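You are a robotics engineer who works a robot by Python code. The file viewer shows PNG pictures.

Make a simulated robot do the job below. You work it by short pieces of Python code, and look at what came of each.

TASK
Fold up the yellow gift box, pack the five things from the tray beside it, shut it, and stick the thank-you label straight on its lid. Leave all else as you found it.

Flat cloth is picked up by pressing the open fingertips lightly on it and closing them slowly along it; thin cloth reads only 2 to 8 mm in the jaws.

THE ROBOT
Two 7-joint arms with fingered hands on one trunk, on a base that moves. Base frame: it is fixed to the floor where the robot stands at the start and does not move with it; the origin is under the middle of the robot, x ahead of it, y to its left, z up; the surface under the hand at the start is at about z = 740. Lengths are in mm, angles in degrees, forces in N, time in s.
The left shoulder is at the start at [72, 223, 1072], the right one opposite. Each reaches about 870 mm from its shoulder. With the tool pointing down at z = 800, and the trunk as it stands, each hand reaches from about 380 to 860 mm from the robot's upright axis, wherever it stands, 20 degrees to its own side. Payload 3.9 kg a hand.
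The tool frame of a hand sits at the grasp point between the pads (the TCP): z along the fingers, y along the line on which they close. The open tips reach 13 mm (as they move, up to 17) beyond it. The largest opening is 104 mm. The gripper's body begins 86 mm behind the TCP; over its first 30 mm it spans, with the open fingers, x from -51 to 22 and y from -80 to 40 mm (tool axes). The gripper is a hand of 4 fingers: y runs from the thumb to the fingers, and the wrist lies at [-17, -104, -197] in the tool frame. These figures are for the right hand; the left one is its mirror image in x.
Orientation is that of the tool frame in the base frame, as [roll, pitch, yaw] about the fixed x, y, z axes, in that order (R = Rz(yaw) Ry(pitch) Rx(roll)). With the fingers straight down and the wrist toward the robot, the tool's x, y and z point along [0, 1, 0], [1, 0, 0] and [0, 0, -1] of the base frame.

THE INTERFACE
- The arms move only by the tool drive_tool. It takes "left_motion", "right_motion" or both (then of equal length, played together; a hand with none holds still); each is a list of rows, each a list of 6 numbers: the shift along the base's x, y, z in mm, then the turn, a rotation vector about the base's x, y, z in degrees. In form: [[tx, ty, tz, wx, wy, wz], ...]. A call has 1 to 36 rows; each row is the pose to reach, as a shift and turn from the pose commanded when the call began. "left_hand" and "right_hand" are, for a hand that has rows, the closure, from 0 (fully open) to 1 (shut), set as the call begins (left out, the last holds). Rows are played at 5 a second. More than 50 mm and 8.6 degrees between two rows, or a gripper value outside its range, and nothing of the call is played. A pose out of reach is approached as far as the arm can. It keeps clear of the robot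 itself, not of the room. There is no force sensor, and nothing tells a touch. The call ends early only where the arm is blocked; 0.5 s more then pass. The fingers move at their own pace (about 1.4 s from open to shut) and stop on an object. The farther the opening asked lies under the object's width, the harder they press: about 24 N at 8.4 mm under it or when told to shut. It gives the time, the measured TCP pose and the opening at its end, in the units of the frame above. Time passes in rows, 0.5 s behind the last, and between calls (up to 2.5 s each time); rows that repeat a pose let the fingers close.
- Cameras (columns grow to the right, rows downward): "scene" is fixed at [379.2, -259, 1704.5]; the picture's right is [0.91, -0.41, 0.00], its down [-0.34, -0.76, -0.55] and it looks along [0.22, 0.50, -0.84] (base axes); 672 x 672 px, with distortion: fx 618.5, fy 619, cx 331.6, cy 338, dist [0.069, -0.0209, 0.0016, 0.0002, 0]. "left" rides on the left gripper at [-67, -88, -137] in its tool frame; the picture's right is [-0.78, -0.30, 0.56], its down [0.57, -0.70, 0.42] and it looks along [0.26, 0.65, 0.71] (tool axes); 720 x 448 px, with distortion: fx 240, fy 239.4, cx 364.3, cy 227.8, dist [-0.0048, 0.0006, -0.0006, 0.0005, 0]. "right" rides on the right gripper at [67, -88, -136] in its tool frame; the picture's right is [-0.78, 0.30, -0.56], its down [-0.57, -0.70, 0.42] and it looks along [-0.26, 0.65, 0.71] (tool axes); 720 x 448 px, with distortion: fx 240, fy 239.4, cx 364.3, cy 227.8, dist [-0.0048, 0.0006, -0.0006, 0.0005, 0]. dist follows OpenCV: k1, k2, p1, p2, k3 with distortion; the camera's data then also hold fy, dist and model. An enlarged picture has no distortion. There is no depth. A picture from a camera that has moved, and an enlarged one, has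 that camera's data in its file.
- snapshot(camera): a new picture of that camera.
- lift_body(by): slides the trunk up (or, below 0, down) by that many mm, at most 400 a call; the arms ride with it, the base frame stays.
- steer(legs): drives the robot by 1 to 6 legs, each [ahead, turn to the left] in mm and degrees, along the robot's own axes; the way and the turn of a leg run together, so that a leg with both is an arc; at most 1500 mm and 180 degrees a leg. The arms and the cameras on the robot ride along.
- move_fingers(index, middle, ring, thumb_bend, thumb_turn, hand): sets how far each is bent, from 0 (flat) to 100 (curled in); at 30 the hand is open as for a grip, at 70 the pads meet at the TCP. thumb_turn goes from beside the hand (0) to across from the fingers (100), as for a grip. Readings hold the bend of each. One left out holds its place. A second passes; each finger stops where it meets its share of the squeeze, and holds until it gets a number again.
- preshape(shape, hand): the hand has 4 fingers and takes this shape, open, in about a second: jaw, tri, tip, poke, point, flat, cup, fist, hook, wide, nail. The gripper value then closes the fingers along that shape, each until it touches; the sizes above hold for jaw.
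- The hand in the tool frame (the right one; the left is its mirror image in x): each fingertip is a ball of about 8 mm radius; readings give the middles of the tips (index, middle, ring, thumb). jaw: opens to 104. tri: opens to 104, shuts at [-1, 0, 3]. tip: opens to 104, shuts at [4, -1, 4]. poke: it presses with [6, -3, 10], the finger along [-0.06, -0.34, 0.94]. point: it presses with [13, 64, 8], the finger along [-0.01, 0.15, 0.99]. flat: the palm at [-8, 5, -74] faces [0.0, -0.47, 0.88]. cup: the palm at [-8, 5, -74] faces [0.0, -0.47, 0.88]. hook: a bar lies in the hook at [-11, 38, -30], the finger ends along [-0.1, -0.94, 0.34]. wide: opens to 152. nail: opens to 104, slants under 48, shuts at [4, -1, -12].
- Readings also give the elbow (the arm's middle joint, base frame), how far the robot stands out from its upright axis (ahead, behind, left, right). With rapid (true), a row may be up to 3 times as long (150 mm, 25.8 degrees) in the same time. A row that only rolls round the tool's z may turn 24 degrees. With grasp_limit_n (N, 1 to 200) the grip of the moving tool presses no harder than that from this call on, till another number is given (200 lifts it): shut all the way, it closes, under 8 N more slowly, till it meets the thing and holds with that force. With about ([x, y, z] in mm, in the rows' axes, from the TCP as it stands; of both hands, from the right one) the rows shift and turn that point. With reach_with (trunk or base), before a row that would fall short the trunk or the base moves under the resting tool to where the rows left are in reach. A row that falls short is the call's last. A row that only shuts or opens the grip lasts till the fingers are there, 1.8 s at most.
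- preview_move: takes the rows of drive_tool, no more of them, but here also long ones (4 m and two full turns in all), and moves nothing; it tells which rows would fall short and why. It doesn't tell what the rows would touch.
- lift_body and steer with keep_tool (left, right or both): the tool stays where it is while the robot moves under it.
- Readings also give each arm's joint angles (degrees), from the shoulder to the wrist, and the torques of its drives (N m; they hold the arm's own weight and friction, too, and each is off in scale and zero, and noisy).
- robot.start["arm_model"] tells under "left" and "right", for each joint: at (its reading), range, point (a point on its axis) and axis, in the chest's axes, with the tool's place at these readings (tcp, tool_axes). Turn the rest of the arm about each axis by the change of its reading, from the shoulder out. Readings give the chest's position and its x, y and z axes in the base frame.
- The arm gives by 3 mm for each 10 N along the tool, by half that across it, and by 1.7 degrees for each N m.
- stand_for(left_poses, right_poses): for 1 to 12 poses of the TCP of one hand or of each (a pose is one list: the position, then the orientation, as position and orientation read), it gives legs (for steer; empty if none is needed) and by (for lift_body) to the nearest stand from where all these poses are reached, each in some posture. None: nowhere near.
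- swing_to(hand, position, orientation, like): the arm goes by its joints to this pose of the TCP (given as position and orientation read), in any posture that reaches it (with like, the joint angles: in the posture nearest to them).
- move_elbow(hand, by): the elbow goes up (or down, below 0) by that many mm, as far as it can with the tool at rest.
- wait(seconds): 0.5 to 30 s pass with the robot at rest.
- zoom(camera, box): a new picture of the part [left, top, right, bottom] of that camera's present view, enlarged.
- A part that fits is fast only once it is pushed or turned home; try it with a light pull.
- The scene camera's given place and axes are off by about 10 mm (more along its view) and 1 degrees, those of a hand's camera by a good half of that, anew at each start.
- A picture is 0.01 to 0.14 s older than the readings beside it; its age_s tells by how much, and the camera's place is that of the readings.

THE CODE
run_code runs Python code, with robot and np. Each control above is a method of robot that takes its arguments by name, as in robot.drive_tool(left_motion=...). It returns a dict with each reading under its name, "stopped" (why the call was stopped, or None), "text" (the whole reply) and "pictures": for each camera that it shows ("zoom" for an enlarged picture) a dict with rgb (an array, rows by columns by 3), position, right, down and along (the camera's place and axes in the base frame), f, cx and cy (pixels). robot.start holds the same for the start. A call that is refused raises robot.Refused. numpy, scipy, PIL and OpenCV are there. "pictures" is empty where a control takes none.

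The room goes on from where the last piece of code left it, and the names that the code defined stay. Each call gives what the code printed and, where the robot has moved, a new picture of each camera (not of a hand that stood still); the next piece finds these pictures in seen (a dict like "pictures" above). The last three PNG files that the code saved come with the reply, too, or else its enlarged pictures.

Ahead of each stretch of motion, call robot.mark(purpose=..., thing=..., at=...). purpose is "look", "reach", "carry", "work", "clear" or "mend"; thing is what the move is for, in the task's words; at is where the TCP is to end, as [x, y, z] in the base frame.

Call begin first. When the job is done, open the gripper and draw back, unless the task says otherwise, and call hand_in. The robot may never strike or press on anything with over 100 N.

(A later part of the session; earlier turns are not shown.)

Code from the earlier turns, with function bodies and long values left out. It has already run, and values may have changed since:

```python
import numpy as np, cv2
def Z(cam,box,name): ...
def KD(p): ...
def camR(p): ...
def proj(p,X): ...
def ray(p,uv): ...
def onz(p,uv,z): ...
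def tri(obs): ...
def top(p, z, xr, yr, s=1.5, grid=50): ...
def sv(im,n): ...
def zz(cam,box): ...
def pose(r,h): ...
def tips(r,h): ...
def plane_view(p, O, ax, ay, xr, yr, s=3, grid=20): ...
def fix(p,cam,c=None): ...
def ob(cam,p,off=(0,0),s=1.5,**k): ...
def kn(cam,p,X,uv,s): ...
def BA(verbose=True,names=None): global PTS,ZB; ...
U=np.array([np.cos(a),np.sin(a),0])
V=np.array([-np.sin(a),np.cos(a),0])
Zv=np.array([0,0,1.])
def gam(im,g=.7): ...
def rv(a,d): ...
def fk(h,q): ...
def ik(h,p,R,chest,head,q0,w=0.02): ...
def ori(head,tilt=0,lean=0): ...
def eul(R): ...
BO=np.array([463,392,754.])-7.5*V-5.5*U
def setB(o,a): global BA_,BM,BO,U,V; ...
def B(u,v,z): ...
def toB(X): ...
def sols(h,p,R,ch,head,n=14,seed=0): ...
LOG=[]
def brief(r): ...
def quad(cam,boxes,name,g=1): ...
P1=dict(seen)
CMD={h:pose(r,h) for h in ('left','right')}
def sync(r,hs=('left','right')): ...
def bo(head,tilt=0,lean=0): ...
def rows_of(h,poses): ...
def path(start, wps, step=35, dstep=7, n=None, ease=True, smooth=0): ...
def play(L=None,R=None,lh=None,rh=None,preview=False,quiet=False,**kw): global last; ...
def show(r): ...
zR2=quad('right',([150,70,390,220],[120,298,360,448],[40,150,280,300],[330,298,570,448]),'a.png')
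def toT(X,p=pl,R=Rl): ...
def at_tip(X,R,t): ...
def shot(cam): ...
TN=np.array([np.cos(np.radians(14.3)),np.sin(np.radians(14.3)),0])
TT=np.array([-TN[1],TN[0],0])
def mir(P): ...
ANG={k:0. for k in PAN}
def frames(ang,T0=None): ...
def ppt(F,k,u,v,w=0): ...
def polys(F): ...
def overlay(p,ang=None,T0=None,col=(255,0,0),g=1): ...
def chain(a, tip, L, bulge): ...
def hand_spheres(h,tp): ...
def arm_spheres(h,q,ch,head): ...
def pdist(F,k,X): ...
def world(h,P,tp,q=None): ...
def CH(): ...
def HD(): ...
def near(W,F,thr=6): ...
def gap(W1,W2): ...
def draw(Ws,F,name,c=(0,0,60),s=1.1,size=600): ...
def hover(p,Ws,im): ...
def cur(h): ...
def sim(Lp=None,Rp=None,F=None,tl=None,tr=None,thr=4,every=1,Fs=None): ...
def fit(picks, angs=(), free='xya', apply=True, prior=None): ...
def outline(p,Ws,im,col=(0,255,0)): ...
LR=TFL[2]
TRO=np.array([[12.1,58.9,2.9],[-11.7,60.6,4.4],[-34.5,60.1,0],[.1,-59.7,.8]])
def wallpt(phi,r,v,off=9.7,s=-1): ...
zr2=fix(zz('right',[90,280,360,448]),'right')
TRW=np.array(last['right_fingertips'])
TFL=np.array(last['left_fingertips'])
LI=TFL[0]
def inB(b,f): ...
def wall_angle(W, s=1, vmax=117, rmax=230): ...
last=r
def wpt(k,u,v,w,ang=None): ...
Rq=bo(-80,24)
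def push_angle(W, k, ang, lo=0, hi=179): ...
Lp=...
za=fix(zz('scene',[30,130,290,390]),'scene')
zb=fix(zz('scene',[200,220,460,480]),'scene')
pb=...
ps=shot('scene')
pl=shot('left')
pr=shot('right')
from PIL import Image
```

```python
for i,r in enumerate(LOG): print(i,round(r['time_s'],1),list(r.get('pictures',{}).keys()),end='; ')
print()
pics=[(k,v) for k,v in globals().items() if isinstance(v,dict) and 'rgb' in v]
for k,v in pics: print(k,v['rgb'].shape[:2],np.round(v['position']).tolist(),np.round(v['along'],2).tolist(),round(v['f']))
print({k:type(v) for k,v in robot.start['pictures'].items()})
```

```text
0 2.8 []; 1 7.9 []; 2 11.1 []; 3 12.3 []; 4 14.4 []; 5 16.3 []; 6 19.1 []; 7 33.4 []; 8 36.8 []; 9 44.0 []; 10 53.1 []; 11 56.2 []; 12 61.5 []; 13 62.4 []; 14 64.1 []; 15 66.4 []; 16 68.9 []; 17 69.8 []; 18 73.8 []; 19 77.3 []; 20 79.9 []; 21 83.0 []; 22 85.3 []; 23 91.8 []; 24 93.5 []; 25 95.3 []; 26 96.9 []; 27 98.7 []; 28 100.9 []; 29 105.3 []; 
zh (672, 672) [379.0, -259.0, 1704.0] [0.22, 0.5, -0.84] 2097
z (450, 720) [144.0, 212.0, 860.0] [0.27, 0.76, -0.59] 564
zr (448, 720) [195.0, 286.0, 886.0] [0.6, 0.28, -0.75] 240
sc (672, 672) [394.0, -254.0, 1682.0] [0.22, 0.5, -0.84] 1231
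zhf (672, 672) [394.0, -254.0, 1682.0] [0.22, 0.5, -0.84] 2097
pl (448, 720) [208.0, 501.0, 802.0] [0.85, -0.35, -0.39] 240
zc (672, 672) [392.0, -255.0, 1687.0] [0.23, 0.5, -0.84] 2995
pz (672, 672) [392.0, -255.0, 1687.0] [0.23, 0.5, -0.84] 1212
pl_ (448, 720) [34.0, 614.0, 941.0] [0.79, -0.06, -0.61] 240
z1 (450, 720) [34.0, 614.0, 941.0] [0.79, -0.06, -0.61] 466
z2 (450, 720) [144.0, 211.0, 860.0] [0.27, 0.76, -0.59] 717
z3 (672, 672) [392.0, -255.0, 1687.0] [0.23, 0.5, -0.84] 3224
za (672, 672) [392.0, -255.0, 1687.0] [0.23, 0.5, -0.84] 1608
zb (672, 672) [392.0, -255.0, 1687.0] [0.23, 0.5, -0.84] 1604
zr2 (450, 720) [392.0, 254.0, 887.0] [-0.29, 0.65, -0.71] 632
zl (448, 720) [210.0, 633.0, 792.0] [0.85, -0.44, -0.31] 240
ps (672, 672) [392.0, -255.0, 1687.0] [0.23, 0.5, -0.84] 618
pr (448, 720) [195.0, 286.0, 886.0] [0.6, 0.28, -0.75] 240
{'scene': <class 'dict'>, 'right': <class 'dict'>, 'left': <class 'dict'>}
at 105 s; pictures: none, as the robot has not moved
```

```python
sv(np.vstack([gam(zr2['rgb']),gam(robot.start['pictures']['left']['rgb']),gam(robot.start['pictures']['right']['rgb'])]),'a.png')
cands=[]
def scan(o,path_,d=0):
    if d>3: return
    if isinstance(o,dict):
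        if 'rgb' in o and 'along' in o: cands.append((path_,o)); return
        for k,v in list(o.items()): scan(v,path_+[k],d+1)
    elif isinstance(o,(list,tuple)) and len(o)<200:
        for i,v in enumerate(o): scan(v,path_+[i],d+1)
for k,v in list(globals().items()):
    if not k.startswith('_') and k not in('cands','pics'): scan(v,[k])
sn=set()
for pth,v in cands:
    key=(tuple(np.round(v['position'])),round(v['f']))
    if key in sn: continue
    sn.add(key); print(pth,v['rgb'].shape[:2],np.round(v['position']).tolist(),np.round(v['along'],2).tolist(),round(v['f']))
import os; print(sorted(os.listdir('.')))
```

```text
['seen', 'scene'] (672, 672) [379.0, -259.0, 1704.0] [0.22, 0.5, -0.84] 618
['seen', 'right'] (448, 720) [191.0, 282.0, 890.0] [0.6, 0.28, -0.75] 240
['seen', 'left'] (448, 720) [208.0, 502.0, 808.0] [0.85, -0.36, -0.39] 240
['v'] (448, 720) [195.0, 286.0, 886.0] [0.6, 0.28, -0.75] 240
['P0', 'right'] (448, 720) [484.0, 43.0, 1143.0] [0.65, -0.26, -0.71] 240
['P0', 'left'] (448, 720) [377.0, 323.0, 1125.0] [0.65, 0.26, -0.71] 240
['zs', 'z1'] (672, 672) [379.0, -259.0, 1704.0] [0.22, 0.5, -0.84] 1231
['zs', 'z2'] (672, 672) [379.0, -259.0, 1704.0] [0.22, 0.5, -0.84] 2099
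['zs', 'z3'] (672, 672) [379.0, -259.0, 1704.0] [0.22, 0.5, -0.84] 2448
['zA', 0] (672, 672) [379.0, -259.0, 1704.0] [0.22, 0.5, -0.84] 3732
['zA', 1] (672, 672) [379.0, -259.0, 1704.0] [0.22, 0.5, -0.84] 3734
['zA', 2] (672, 672) [379.0, -259.0, 1704.0] [0.22, 0.5, -0.84] 3713
['zL', 0] (450, 720) [377.0, 323.0, 1125.0] [0.65, 0.26, -0.71] 715
['zL', 1] (450, 720) [377.0, 323.0, 1125.0] [0.65, 0.26, -0.71] 710
['zL', 2] (450, 720) [377.0, 323.0, 1125.0] [0.65, 0.26, -0.71] 717
['zL', 3] (450, 720) [377.0, 323.0, 1125.0] [0.65, 0.26, -0.71] 712
['zR', 0] (450, 720) [484.0, 43.0, 1143.0] [0.65, -0.26, -0.71] 709
['zR', 2] (450, 720) [484.0, 43.0, 1143.0] [0.65, -0.26, -0.71] 707
['zR', 3] (450, 720) [484.0, 43.0, 1143.0] [0.65, -0.26, -0.71] 714
['zh'] (672, 672) [379.0, -259.0, 1704.0] [0.22, 0.5, -0.84] 2097
['zt', 0] (450, 720) [377.0, 323.0, 1125.0] [0.65, 0.26, -0.71] 1436
['zt', 1] (450, 720) [377.0, 323.0, 1125.0] [0.65, 0.26, -0.71] 1425
['zt', 2] (450, 720) [484.0, 43.0, 1143.0] [0.65, -0.26, -0.71] 1436
['zt', 3] (450, 720) [484.0, 43.0, 1143.0] [0.65, -0.26, -0.71] 1423
['z'] (450, 720) [144.0, 212.0, 860.0] [0.27, 0.76, -0.59] 564
['KN', 2, 1] (672, 672) [379.0, -259.0, 1704.0] [0.22, 0.5, -0.84] 3729
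['sc'] (672, 672) [394.0, -254.0, 1682.0] [0.22, 0.5, -0.84] 1231
['zhf'] (672, 672) [394.0, -254.0, 1682.0] [0.22, 0.5, -0.84] 2097
['zq', 0] (450, 720) [484.0, 43.0, 1143.0] [0.65, -0.26, -0.71] 1424
['zq', 1] (450, 720) [484.0, 43.0, 1143.0] [0.65, -0.26, -0.71] 1414
['zq', 2] (450, 720) [484.0, 43.0, 1143.0] [0.65, -0.26, -0.71] 1411
['zq', 3] (450, 720) [484.0, 43.0, 1143.0] [0.65, -0.26, -0.71] 1405
['zq2', 0] (450, 720) [377.0, 323.0, 1125.0] [0.65, 0.26, -0.71] 1411
['zq2', 3] (450, 720) [377.0, 323.0, 1125.0] [0.65, 0.26, -0.71] 1418
['zq3', 0] (672, 672) [379.0, -259.0, 1704.0] [0.22, 0.5, -0.84] 7452
['zq3', 1] (672, 672) [379.0, -259.0, 1704.0] [0.22, 0.5, -0.84] 7496
['zq3', 2] (672, 672) [379.0, -259.0, 1704.0] [0.22, 0.5, -0.84] 7421
['zq3', 3] (672, 672) [379.0, -259.0, 1704.0] [0.22, 0.5, -0.84] 9880
['P1', 'right'] (448, 720) [332.0, 356.0, 1144.0] [0.66, 0.24, -0.71] 240
['P1', 'left'] (448, 720) [63.0, 490.0, 1124.0] [0.31, 0.63, -0.71] 240
['zR1', 0] (450, 720) [332.0, 356.0, 1144.0] [0.66, 0.24, -0.71] 709
['zR1', 1] (450, 720) [332.0, 356.0, 1144.0] [0.66, 0.24, -0.71] 705
['zR1', 2] (450, 720) [332.0, 356.0, 1144.0] [0.66, 0.24, -0.71] 716
['zR1', 3] (450, 720) [332.0, 356.0, 1144.0] [0.66, 0.24, -0.71] 712
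['zL1', 0] (450, 720) [63.0, 490.0, 1124.0] [0.31, 0.63, -0.71] 715
['zL1', 1] (450, 720) [63.0, 490.0, 1124.0] [0.31, 0.63, -0.71] 714
['zL1', 2] (450, 720) [63.0, 490.0, 1124.0] [0.31, 0.63, -0.71] 1432
['zL1', 3] (450, 720) [63.0, 490.0, 1124.0] [0.31, 0.63, -0.71] 1434
['zS1', 0] (672, 672) [379.0, -259.0, 1704.0] [0.22, 0.5, -0.84] 2472
['zS1', 1] (672, 672) [379.0, -259.0, 1704.0] [0.22, 0.5, -0.84] 3419
['zR2', 0] (450, 720) [484.0, 259.0, 1003.0] [-0.0, 0.7, -0.72] 715
['zR2', 1] (450, 720) [484.0, 259.0, 1003.0] [-0.0, 0.7, -0.72] 707
['zR2', 2] (450, 720) [484.0, 259.0, 1003.0] [-0.0, 0.7, -0.72] 711
['zS2', 0] (672, 672) [379.0, -259.0, 1704.0] [0.22, 0.5, -0.84] 3748
['zS2', 3] (672, 672) [379.0, -259.0, 1704.0] [0.22, 0.5, -0.84] 3721
['zL3', 0] (450, 720) [215.0, 201.0, 894.0] [0.67, 0.59, -0.45] 1434
['zL3', 1] (450, 720) [215.0, 201.0, 894.0] [0.67, 0.59, -0.45] 1436
['zL3', 2] (450, 720) [215.0, 201.0, 894.0] [0.67, 0.59, -0.45] 714
['zL3', 3] (450, 720) [215.0, 201.0, 894.0] [0.67, 0.59, -0.45] 712
['zR3', 0] (450, 720) [485.0, 244.0, 888.0] [-0.13, 0.71, -0.7] 1423
['zR3', 1] (450, 720) [485.0, 244.0, 888.0] [-0.13, 0.71, -0.7] 1436
['zR3', 3] (450, 720) [485.0, 244.0, 888.0] [-0.13, 0.71, -0.7] 1415
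['zS3', 0] (672, 672) [379.0, -259.0, 1704.0] [0.22, 0.5, -0.84] 4648
['zS3', 1] (672, 672) [379.0, -259.0, 1704.0] [0.22, 0.5, -0.84] 7463
['pl'] (448, 720) [208.0, 501.0, 802.0] [0.85, -0.35, -0.39] 240
['zc'] (672, 672) [392.0, -255.0, 1687.0] [0.23, 0.5, -0.84] 2995
['pz'] (672, 672) [392.0, -255.0, 1687.0] [0.23, 0.5, -0.84] 1212
['pl_'] (448, 720) [34.0, 614.0, 941.0] [0.79, -0.06, -0.61] 240
['z1'] (450, 720) [34.0, 614.0, 941.0] [0.79, -0.06, -0.61] 466
['z2'] (450, 720) [144.0, 211.0, 860.0] [0.27, 0.76, -0.59] 717
['z3'] (672, 672) [392.0, -255.0, 1687.0] [0.23, 0.5, -0.84] 3224
['za'] (672, 672) [392.0, -255.0, 1687.0] [0.23, 0.5, -0.84] 1608
['zb'] (672, 672) [392.0, -255.0, 1687.0] [0.23, 0.5, -0.84] 1604
['zr2'] (450, 720) [392.0, 254.0, 887.0] [-0.29, 0.65, -0.71] 632
['pk', 18, 0] (448, 720) [210.0, 633.0, 792.0] [0.85, -0.44, -0.31] 240
['ps'] (672, 672) [392.0, -255.0, 1687.0] [0.23, 0.5, -0.84] 618
['.link', '.mark', '.new', '.shown', 'a.png', 'b.png', 'c.png', 'l.png', 'now.json', 'pics', 'printed.txt', 'r.png', 's.png', 't1.png', 't2.png', 't3.png', 'z1.png', 'z2.png', 'z3.png']
at 105 s; pictures: a.png
```

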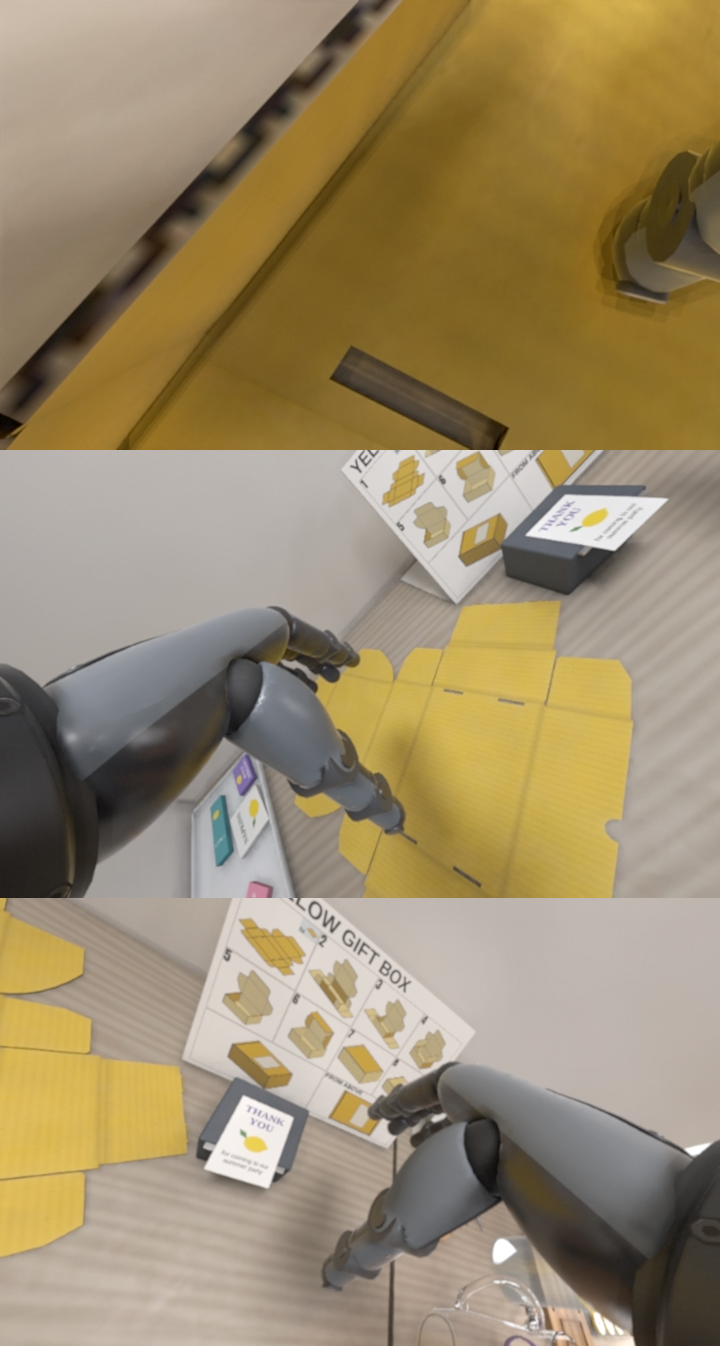

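```python
sv(np.vstack([np.hstack([gam(a['rgb']) for a in zR2[:2]]),np.hstack([gam(a['rgb']) for a in (zR2[2],zR2[-1])])]),'a.png')
sv(np.hstack([gam(P1['left']['rgb']),gam(P1['right']['rgb'])]),'b.png')
print([(round(a['cx']),round(a['cy']),round(a['f'])) for a in zR2])
```

```text
[(643, 473, 715), (730, -208, 707), (970, 232, 711), (105, -209, 711)]
at 105 s; pictures: a.png, b.png
```

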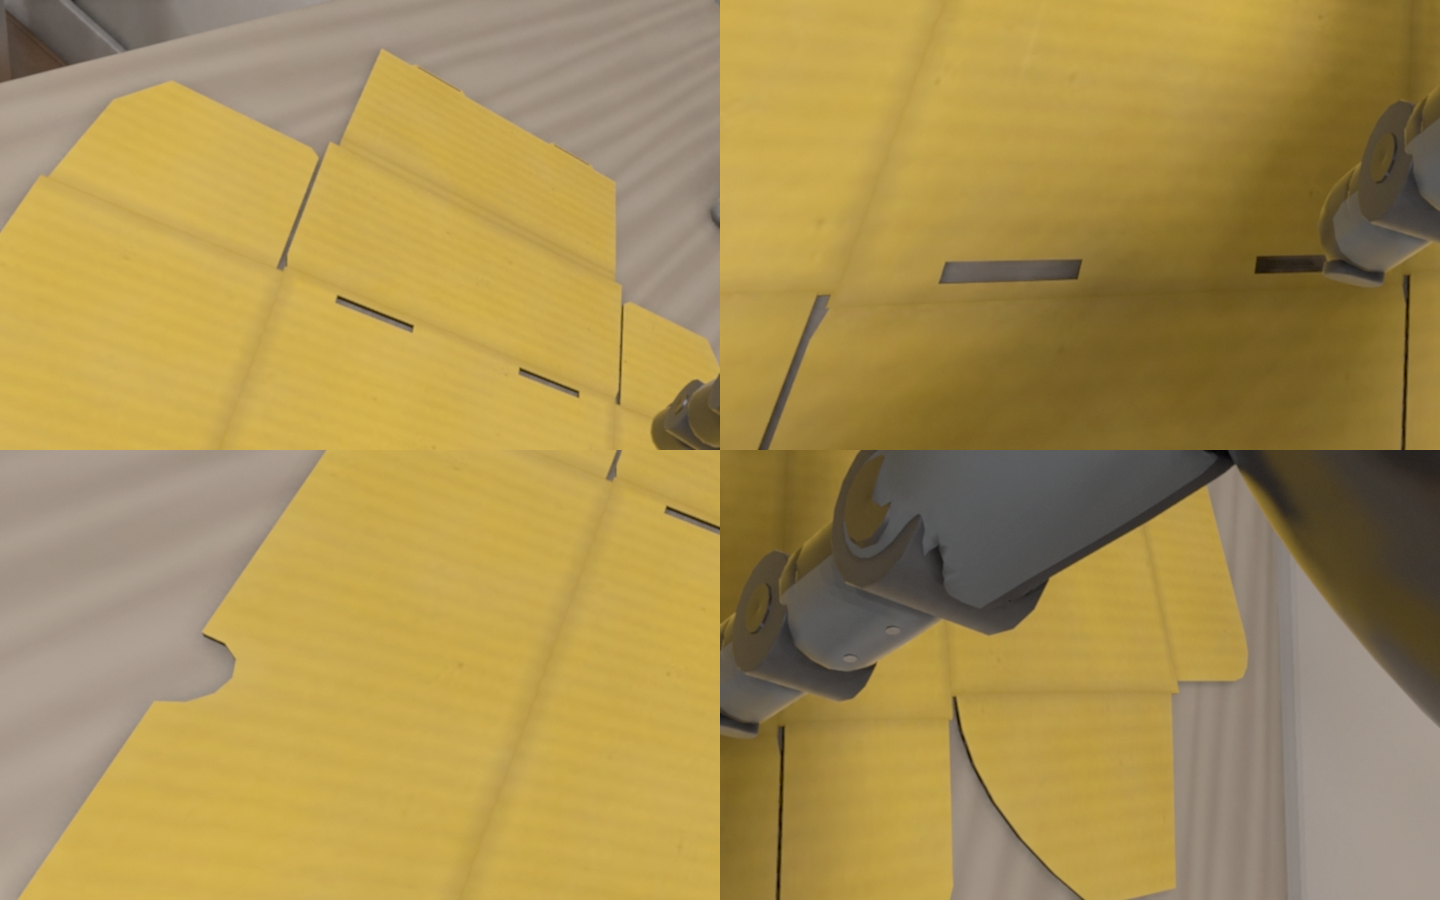

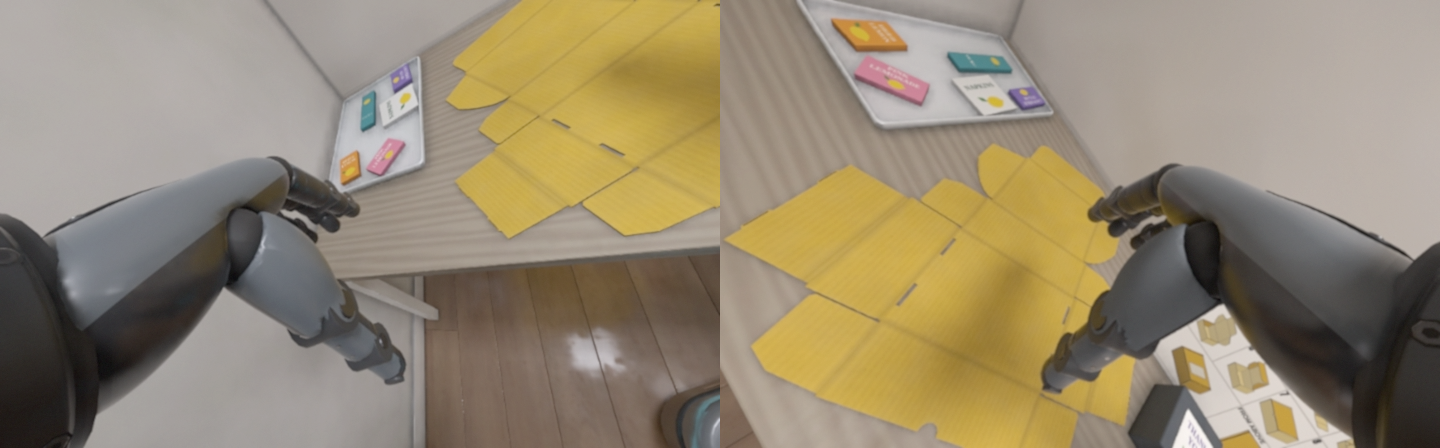

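```python
p=fix(P1['left'],'left')
im=plane_view(p,[0,0,0],-TT,TN,(-1100,400),(-700,600),s=0.6,grid=100)
sv(gam(im),'a.png')
nt=lambda X:(round(float(np.dot(X,TN))),round(float(np.dot(X,TT))))
print(nt(BO),TN,TT)
```

```text
(469, 210) [1.  0.2 0. ] [-0.2  1.   0. ]
at 105 s; pictures: a.png
```

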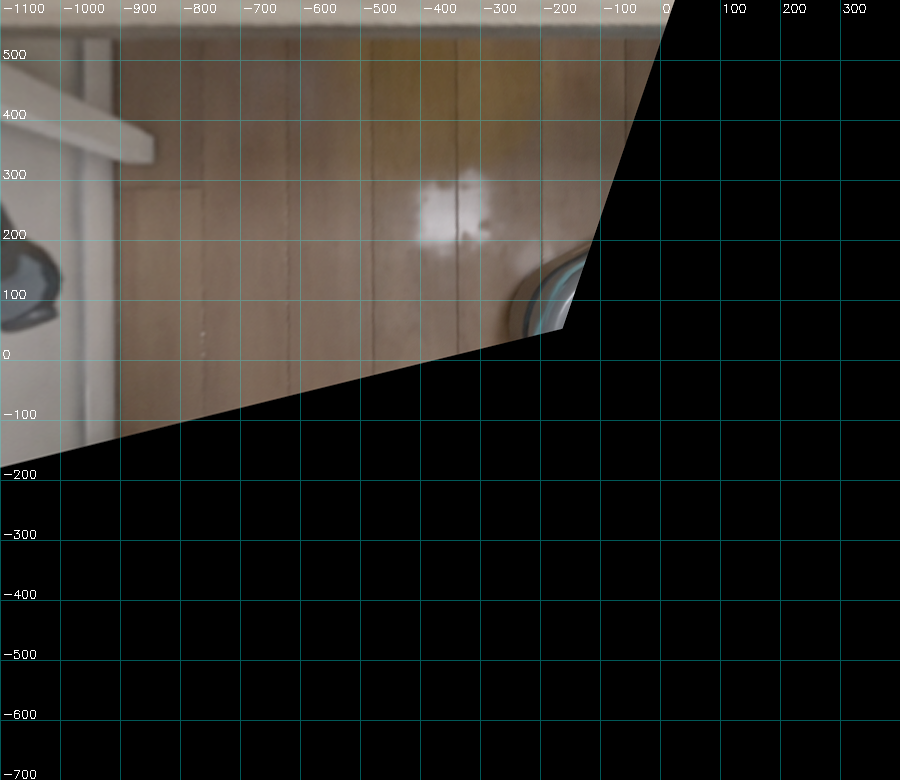

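```python
im=plane_view(pr,[0,0,0],-TT,TN,(-1100,400),(-700,600),s=0.6,grid=100)
sv(gam(im),'a.png')
z=fix(zz('scene',[30,150,400,520]),'scene')
sv(cv2.resize(overlay(z),None,fx=1.5,fy=1.5),'b.png')
```

```text
at 105 s; pictures: a.png, b.png
```

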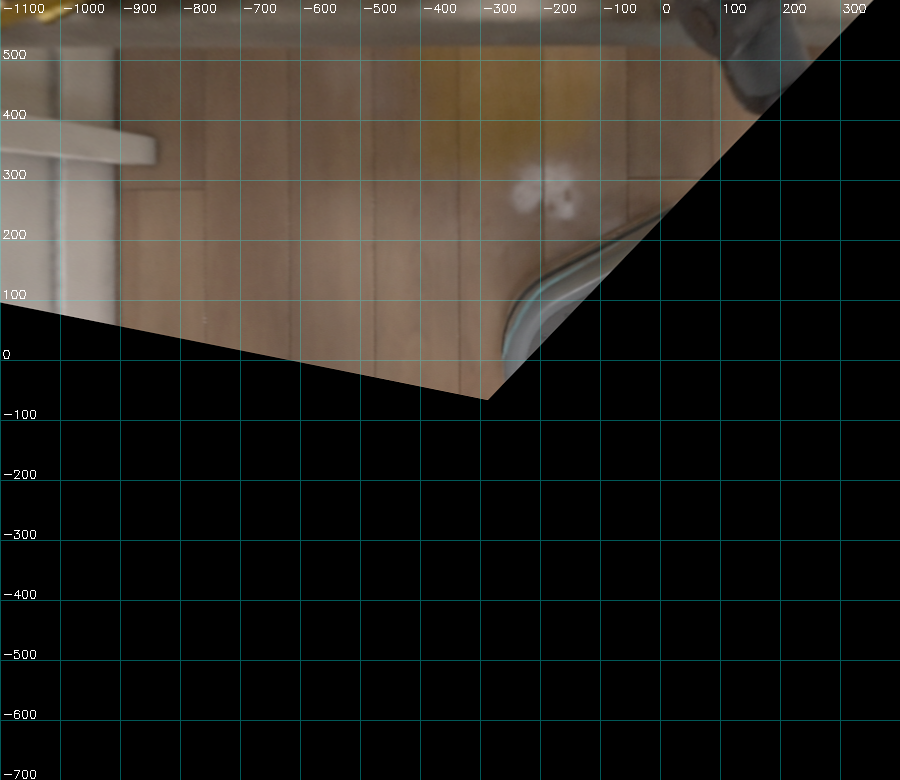

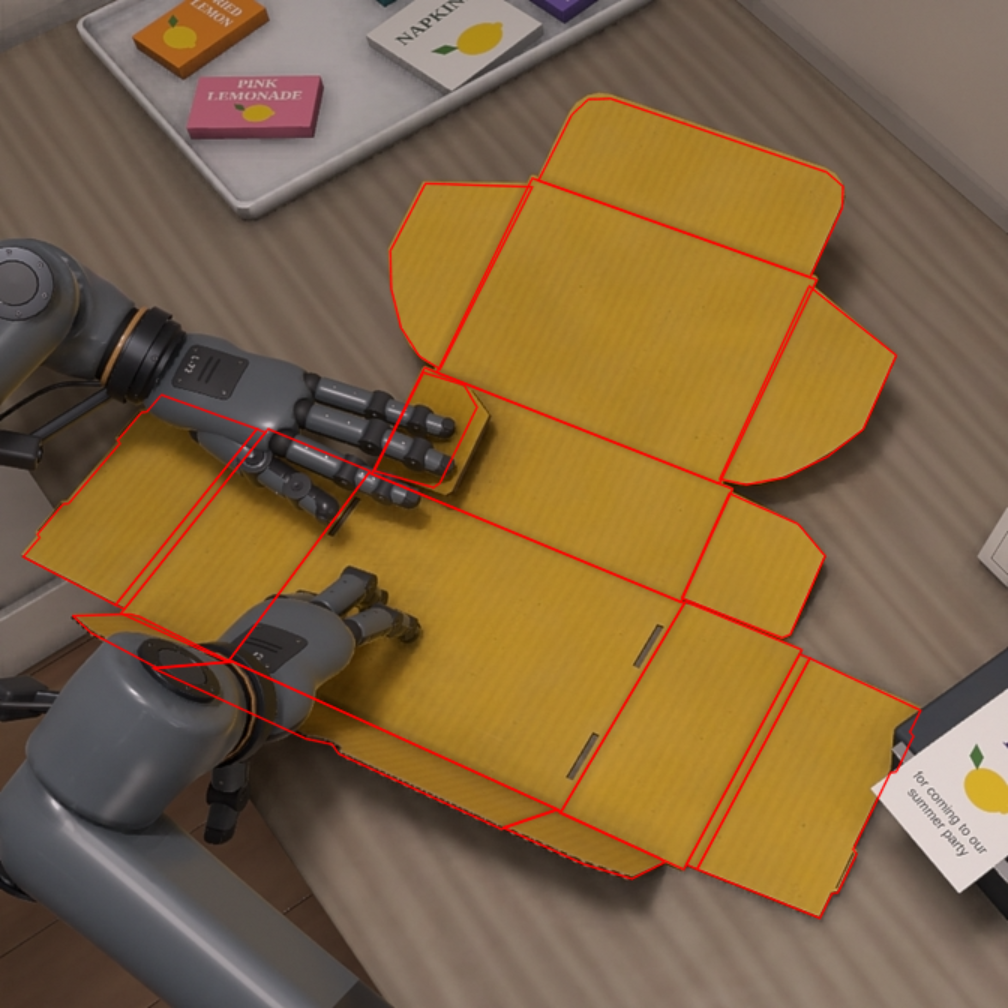

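```python
ANG.update(eLB=82,K=20)
MX=np.array([-1,1,1.])
TFR=TFL*MX; TLW=TRW*MX
TH=np.degrees(np.arctan2(TN[1],TN[0]))
NT=lambda n,t,z=743.2: TN*n+TT*t+Zv*z
B3=(NT(355,230),TH)
def keys():
    K={}
    K['L hold']=('left',(B(40,63,-11),bo(-90,0,0)))
    K['L seat']=('left',at_tip(B(21,35,5),bo(-90,-14,0),TLW[1]))
    K['R F0']=('right',at_tip(B(-140,-55,40),bo(90),TRW[2]))
    K['R F1']=('right',at_tip(B(-20,-55,18),bo(90),TRW[2]))
    K['R e0']=('right',at_tip(B(-98,-180,25),bo(90),TRW[2]))
    K['R lid0']=('right',at_tip(B(270,-90,40),bo(70,24),TFR[1]))
    K['R lid1']=('right',at_tip(B(90,-80,190),bo(80,24),TFR[2]))
    K['R eb']=('right',at_tip(B(98,-183,25),bo(90),TRW[0]))
    K['R w0']=('right',at_tip(B(-60,-270,-14),bo(70,40),TRW[2]))
    K['R w1']=('right',at_tip(B(0,-130,150),bo(90,30),TRW[1]))
    K['R roll']=('right',(B(-11,-117,30),bo(90,0)))
    return K
KP=inB(B3,keys); KP['L grab']=('left',(B(40,63,-11),bo(-90)))
for n,lift in ((-150,0),(-90,0),(-30,0),(-90,80)):
    print('n',n,'lift',lift)
    ch=NT(n,230,1072+lift)
    for k,(h,(p,R)) in KP.items():
        q0=np.array([25,40,-20,100,40,-80,0.]) if h=='left' else np.array([25,40,-20,100,40,-80,0.])
        q,e=ik(h,p,R,ch,TH,q0)
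        el=ch+rv([0,0,1],TH)@fk(h,q)[2][3]
        print('  %-7s e=%.0f'%(k,e),np.round(q).astype(int),'elbow nt',nt(el),round(el[2]))
```

```text
n -150 lift 0
  L hold  e=0 [ 31  27 -27  97  68 -85 -47] elbow nt (102, 553) 863
  L seat  e=0 [ 31  35 -30 108  65 -94 -39] elbow nt (97, 589) 880
  R F0    e=11 [  -9   12   -9  142   54 -113  -51] elbow nt (-98, -51) 788
  R F1    e=0 [ 13  39 -18 121  73 -88 -45] elbow nt (11, -165) 855
  R e0    e=0 [-10  40   7 131  81 -99 -59] elbow nt (-99, -182) 852
  R lid0  e=8 [ 62  22  -9  21  90 -71 -88] elbow nt (206, -42) 983
  R lid1  e=0 [ 22  29   4 108  87 -91 -46] elbow nt (62, -123) 851
  R eb    e=0 [ 40  35 -11  70  76 -97 -73] elbow nt (135, -126) 916
  R w0    e=0 [ -10   17   29   97   97 -100  -86] elbow nt (-107, -90) 799
  R w1    e=0 [  16   26   12  105   97 -103  -58] elbow nt (31, -122) 835
  R roll  e=0 [ 23  35 -20 113  74 -91 -44] elbow nt (60, -142) 862
  L grab  e=0 [ 37  23 -29  85  55 -73 -27] elbow nt (129, 527) 876
n -90 lift 0
  L hold  e=0 [ 23  32 -29 111  67 -84 -41] elbow nt (122, 582) 851
  L seat  e=0 [ 23  40 -30 121  64 -93 -34] elbow nt (119, 616) 873
  R F0    e=55 [ -15   11  -10  142   53 -113  -54] elbow nt (-69, -43) 790
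  R F1    e=0 [  3  43 -17 133  72 -85 -42] elbow nt (21, -184) 857
  R e0    e=0 [ -21   36   12  141   80 -101  -61] elbow nt (-100, -165) 851
  R lid0  e=0 [ 37  22  -1  63  79 -76 -71] elbow nt (190, -76) 881
  R lid1  e=0 [ 12  29   6 122  88 -92 -42] elbow nt (73, -131) 833
  R eb    e=0 [ 27  38  -7  90  79 -98 -66] elbow nt (139, -156) 886
  R w0    e=0 [ -19   13   32  104   99 -103  -87] elbow nt (-95, -73) 802
  R w1    e=0 [   6   25   16  118  100 -103  -55] elbow nt (38, -123) 818
  R roll  e=0 [ 14  39 -19 127  73 -89 -39] elbow nt (75, -165) 856
  L grab  e=0 [ 28  27 -31 101  53 -74 -20] elbow nt (149, 557) 855
n -30 lift 0
  L hold  e=0 [ 15  37 -31 124  65 -82 -36] elbow nt (142, 609) 847
  L seat  e=0 [ 16  45 -31 134  63 -92 -29] elbow nt (141, 640) 872
  R F0    e=95 [ -25    4  -13  142   44 -113  -64] elbow nt (-60, -3) 798
  R F1    e=0 [ -13    9  -10  142   48 -113  -56] elbow nt (1, -31) 786
  R e0    e=19 [-64  93  35 142 117 -49 -74] elbow nt (-18, -275) 1123
  R lid0  e=0 [ 23  24  -2  84  79 -76 -63] elbow nt (188, -99) 842
  R lid1  e=0 [  2  27  10 134  90 -93 -40] elbow nt (81, -131) 819
  R eb    e=0 [ 15  41  -3 105  81 -98 -62] elbow nt (144, -176) 870
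  R w0    e=0 [ -27   10   35  110  101 -106  -89] elbow nt (-78, -53) 811
  R w1    e=0 [  -5   23   20  129  103 -105  -53] elbow nt (43, -116) 809
  R roll  e=0 [  4  43 -18 138  72 -87 -36] elbow nt (87, -184) 858
  L grab  e=0 [ 20  31 -32 115  49 -74 -15] elbow nt (168, 582) 843
n -90 lift 80
  L hold  e=0 [ 20  29 -33 103  64 -76 -49] elbow nt (107, 573) 917
  L seat  e=0 [ 19  39 -37 114  58 -84 -39] elbow nt (100, 612) 938
  R F0    e=0 [ -31   -9  -14  142   27 -112  -80] elbow nt (-139, 64) 891
  R F1    e=0 [  0  44 -25 125  67 -76 -50] elbow nt (8, -183) 934
  R e0    e=0 [-25  41   2 132  75 -87 -69] elbow nt (-113, -180) 948
  R lid0  e=0 [ 43  18   0  40  79 -72 -87] elbow nt (213, -54) 976
  R lid1  e=0 [  6  28   2 116  85 -86 -53] elbow nt (43, -126) 901
  R eb    e=0 [ 25  36 -12  81  75 -91 -74] elbow nt (132, -144) 952
  R w0    e=0 [ -15   15   28   88   96 -100 -100] elbow nt (-75, -81) 880
  R w1    e=0 [   1   24   11  111   95 -100  -67] elbow nt (16, -117) 892
  R roll  e=0 [ 10  39 -26 119  68 -80 -47] elbow nt (56, -163) 928
  L grab  e=0 [ 25  25 -34  92  51 -65 -27] elbow nt (134, 546) 920
at 105 s; pictures: none, as the robot has not moved
```

```python
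sync(last)
pL,RL=CMD['left']; pR,RR=CMD['right']
Lp=path(CMD['left'],[(pL+V*35+Zv*42-U*10,RL),(pL+V*60+Zv*85-U*20,RL),(B(10,190,125),bo(-64,0))],smooth=.6)
Rp0=path(CMD['right'],[(pR+Zv*85,RR),(B(-105,-120,125),bo(80))],dstep=7.5,smooth=.6)
Rp=[CMD['right']]*3+Rp0
print(len(Lp),len(Rp))
W=sim(Lp,Rp,tl=TFL,tr=TRW,every=2)
play(Lp,Rp,preview=True)
```

```text
9 17
0 gap (44.7, 'thT', 'idxM')  L {'eLB/idxP': 1.8, 'eLB/midP': -8.1, 'eLB/midM': 2.0, 'eLB/ringP': -9.2, 'eLB/ringM': -9.2} R {}
2 gap (80.1, 'idxT', 'idxP')  L {} R {}
4 gap (74.9, 'idxT', 'idxM')  L {} R {}
6 gap (59.2, 'idxT', 'idxM')  L {} R {}
8 gap (71.6, 'idxT', 'midM')  L {} R {}
10 gap (88.5, 'idxT', 'midM')  L {} R {}
12 gap (112.1, 'idxT', 'midM')  L {} R {}
14 gap (140.0, 'idxT', 'ringT')  L {} R {}
16 gap (156.4, 'idxT', 'ringT')  L {} R {}
q {'left': array([ 26.8,  39. , -10.5, 117.9,  70.2, -92.3, -19.7]), 'right': array([  12. ,   22.8,   -0.7,  139.4,   68.1, -113. ,  -25.8])}
every row is in reach
left fingertips at the last pose, as now bent (base frame): [[367.0, 418.0, 888.0], [390.0, 438.0, 886.0], [394.0, 467.0, 891.0], [322.0, 410.0, 913.0]]
right fingertips at the last pose, as now bent (base frame): [[351.0, 215.0, 860.0], [372.0, 229.0, 864.0], [393.0, 242.0, 862.0], [442.0, 86.0, 877.0]]
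at 105 s; pictures: scene
```

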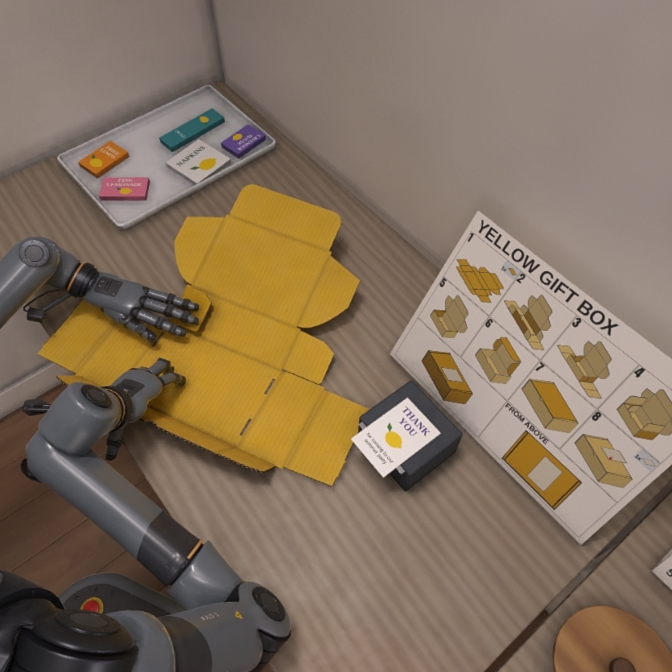

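```python
Rp0=path(CMD['right'],[(pR+Zv*85,RR),(B(-70,-135,112),bo(78))],dstep=7.5,smooth=.6)
Rp=[CMD['right']]*2+Rp0
robot.mark(purpose='clear',thing='yellow gift box',at=Lp[-1][0].round().tolist())
r=play(Lp,Rp)
pr=shot('right'); sv(gam(plane_view(pr,[0,0,0],-TT,TN,(-1100,400),(-900,500),s=0.6,grid=100)),'a.png')
```

```text
t=109.5 stopped=None base=[0.8, 6.4, 41.8] chest=[0.3, -0.2, 1072.3]
 left B[ 10.4 188.9 123.7] w=0.0 bend=[0.0, 0.0, 0.0, 33.0, 1.0] q=[27, 40, -11, 118, 71, -91, -19] elbow=[-96.4, 443.4, 887.4]
 right B[ -71.2 -135.9  103.5] w=137.7 bend=[25.0, 23.0, 25.0, 0.0, 96.0] q=[14, 46, -8, 133, 78, -94, -24] elbow=[405.7, -202.9, 880.7]
   left err [ 0.4 -1.1 -1.3] [-0.   0.3 -0. ] tips [[37.3, 98.0, 143.8], [67.0, 98.8, 143.2], [87.8, 118.8, 145.9], [-2.0, 120.6, 169.8]]
   right err [-1.2 -0.9 -8.5] [-2.6  0.6  0.3] tips [[-70.5, -68.5, 102.0], [-45.8, -67.1, 108.1], [-22.6, -77.5, 102.0], [-88.2, -218.0, 122.5]]
at 110 s; pictures: scene, right, left, a.png
```

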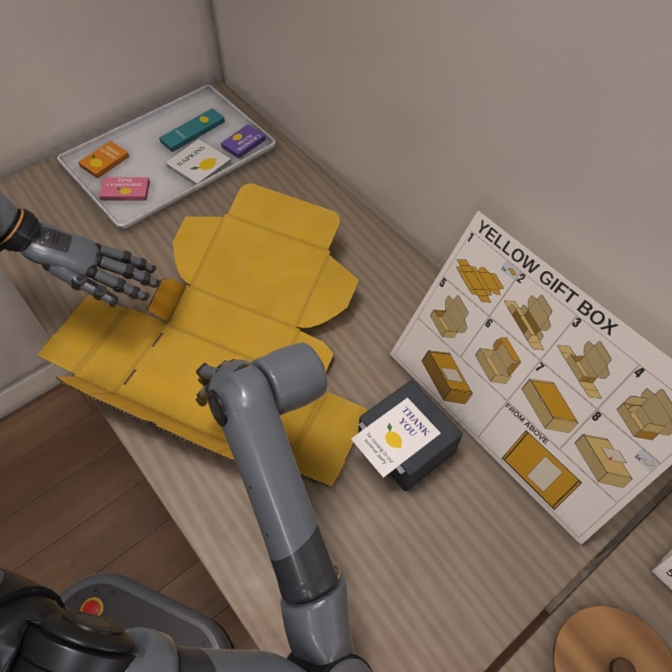

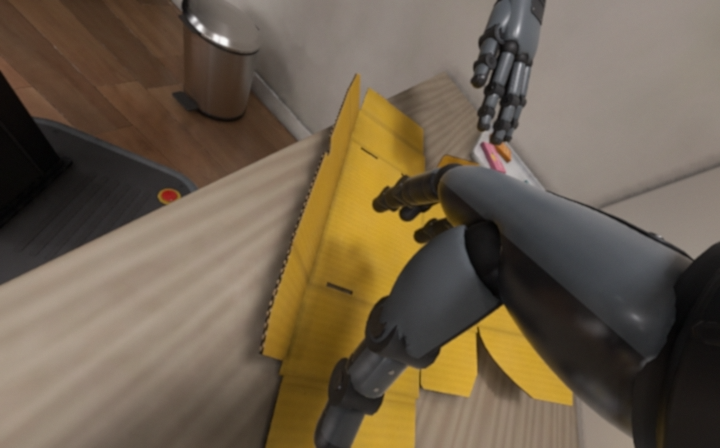

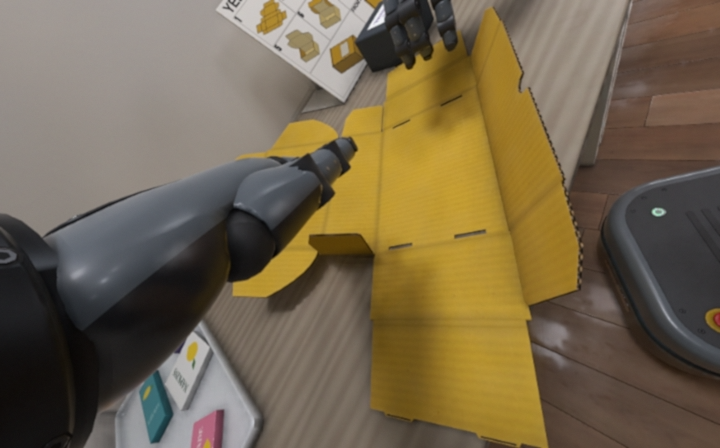

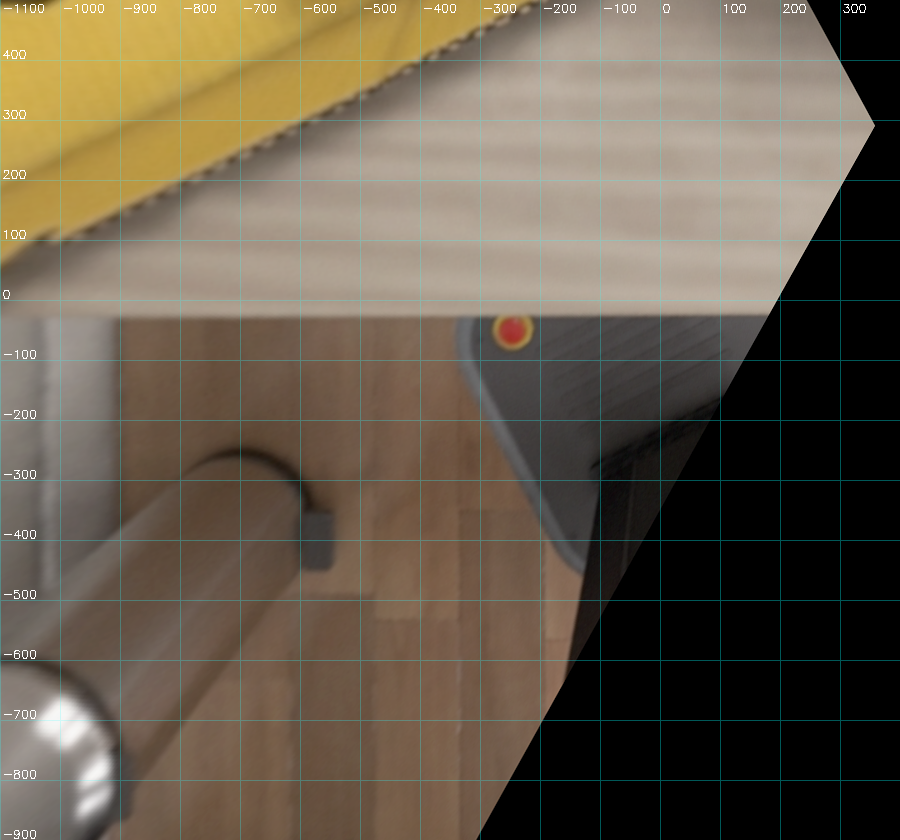

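```python
sync(r)
B3=(NT(355,215),TH)
robot.mark(purpose='reach',thing='yellow gift box',at=B(40,63,-11).round().tolist())
r=robot.preshape(shape='wide',hand='left')
r=robot.lift_body(by=70)
r=robot.steer(legs=[[0,-83.3],[-253,0],[0,55.8]])
last=r; sync(r); brief(r); print(r['right_shape'],r['left_fingertips'])
print(nt(np.r_[r['robot x, y, heading'][:2],0]),HD()-TH)
```

```text
t=119.9 stopped=None base=[-190.6, 167.4, 15.6] chest=[-193.7, 169.5, 1141.5]
 left B[ -6.4 190.5 193.1] w=151.9 bend=[13.0, 15.0, 12.0, 0.0, 96.0] q=[27, 40, -11, 118, 71, -91, -19] elbow=[-81.2, 610.2, 963.8]
 right B[-224.4  -64.3  171.7] w=137.7 bend=[25.0, 23.0, 25.0, 0.0, 96.0] q=[14, 46, -8, 133, 78, -93, -24] elbow=[77.5, -195.4, 953.7]
fingers [[-15.6, 83.0, -15.1], [11.6, 84.0, -13.6], [36.5, 83.9, -17.0], [0.4, -83.2, -13.8]]
(-143, 209) 1.1732016013009083
at 120 s; pictures: scene, right, left
```

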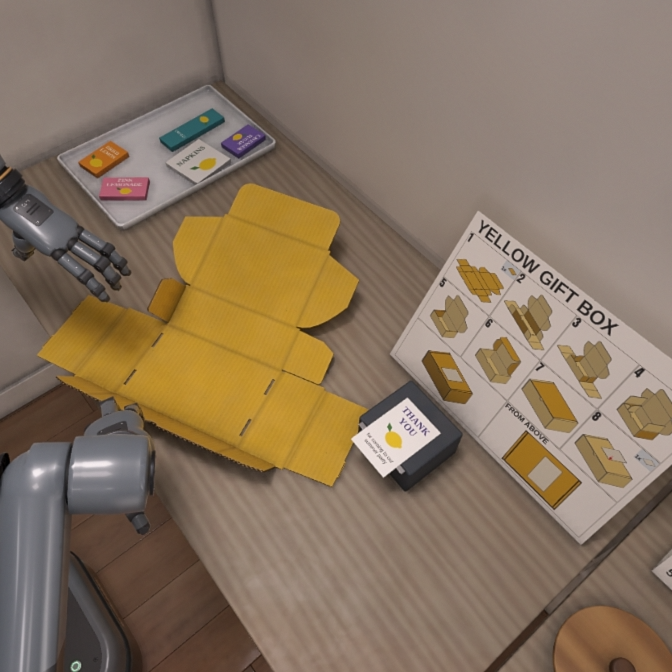

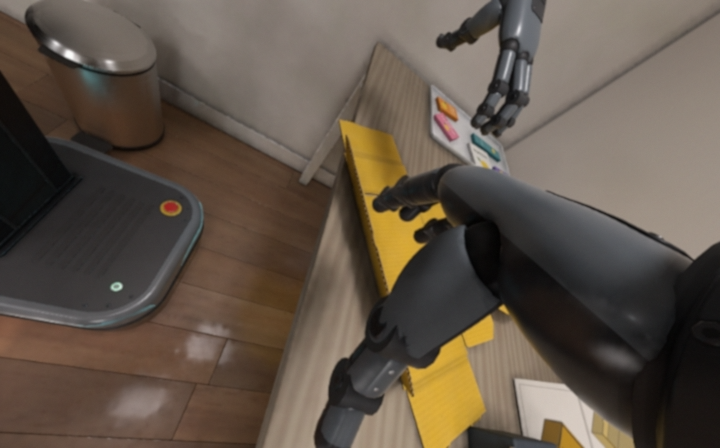

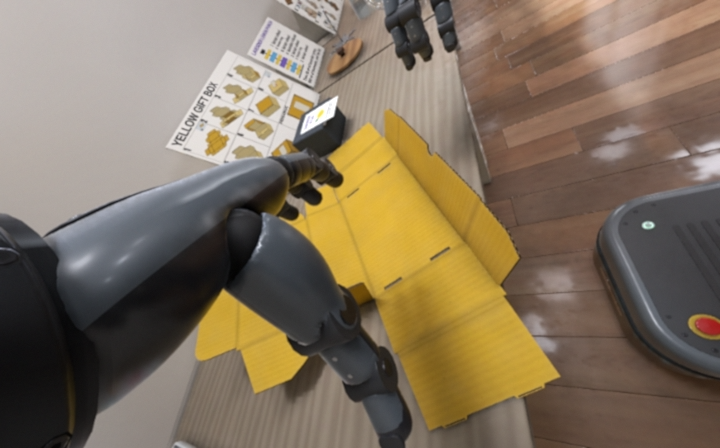

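```python
zs=fix(zz('scene',[20,160,380,520]),'scene'); zl=fix(zz('left',[180,90,580,440]),'left')
sv(cv2.resize(overlay(zs),None,fx=1.5,fy=1.5),'a.png'); sv(cv2.resize(overlay(zl),None,fx=2,fy=2),'b.png')
```

```text
at 120 s; pictures: a.png, b.png
```

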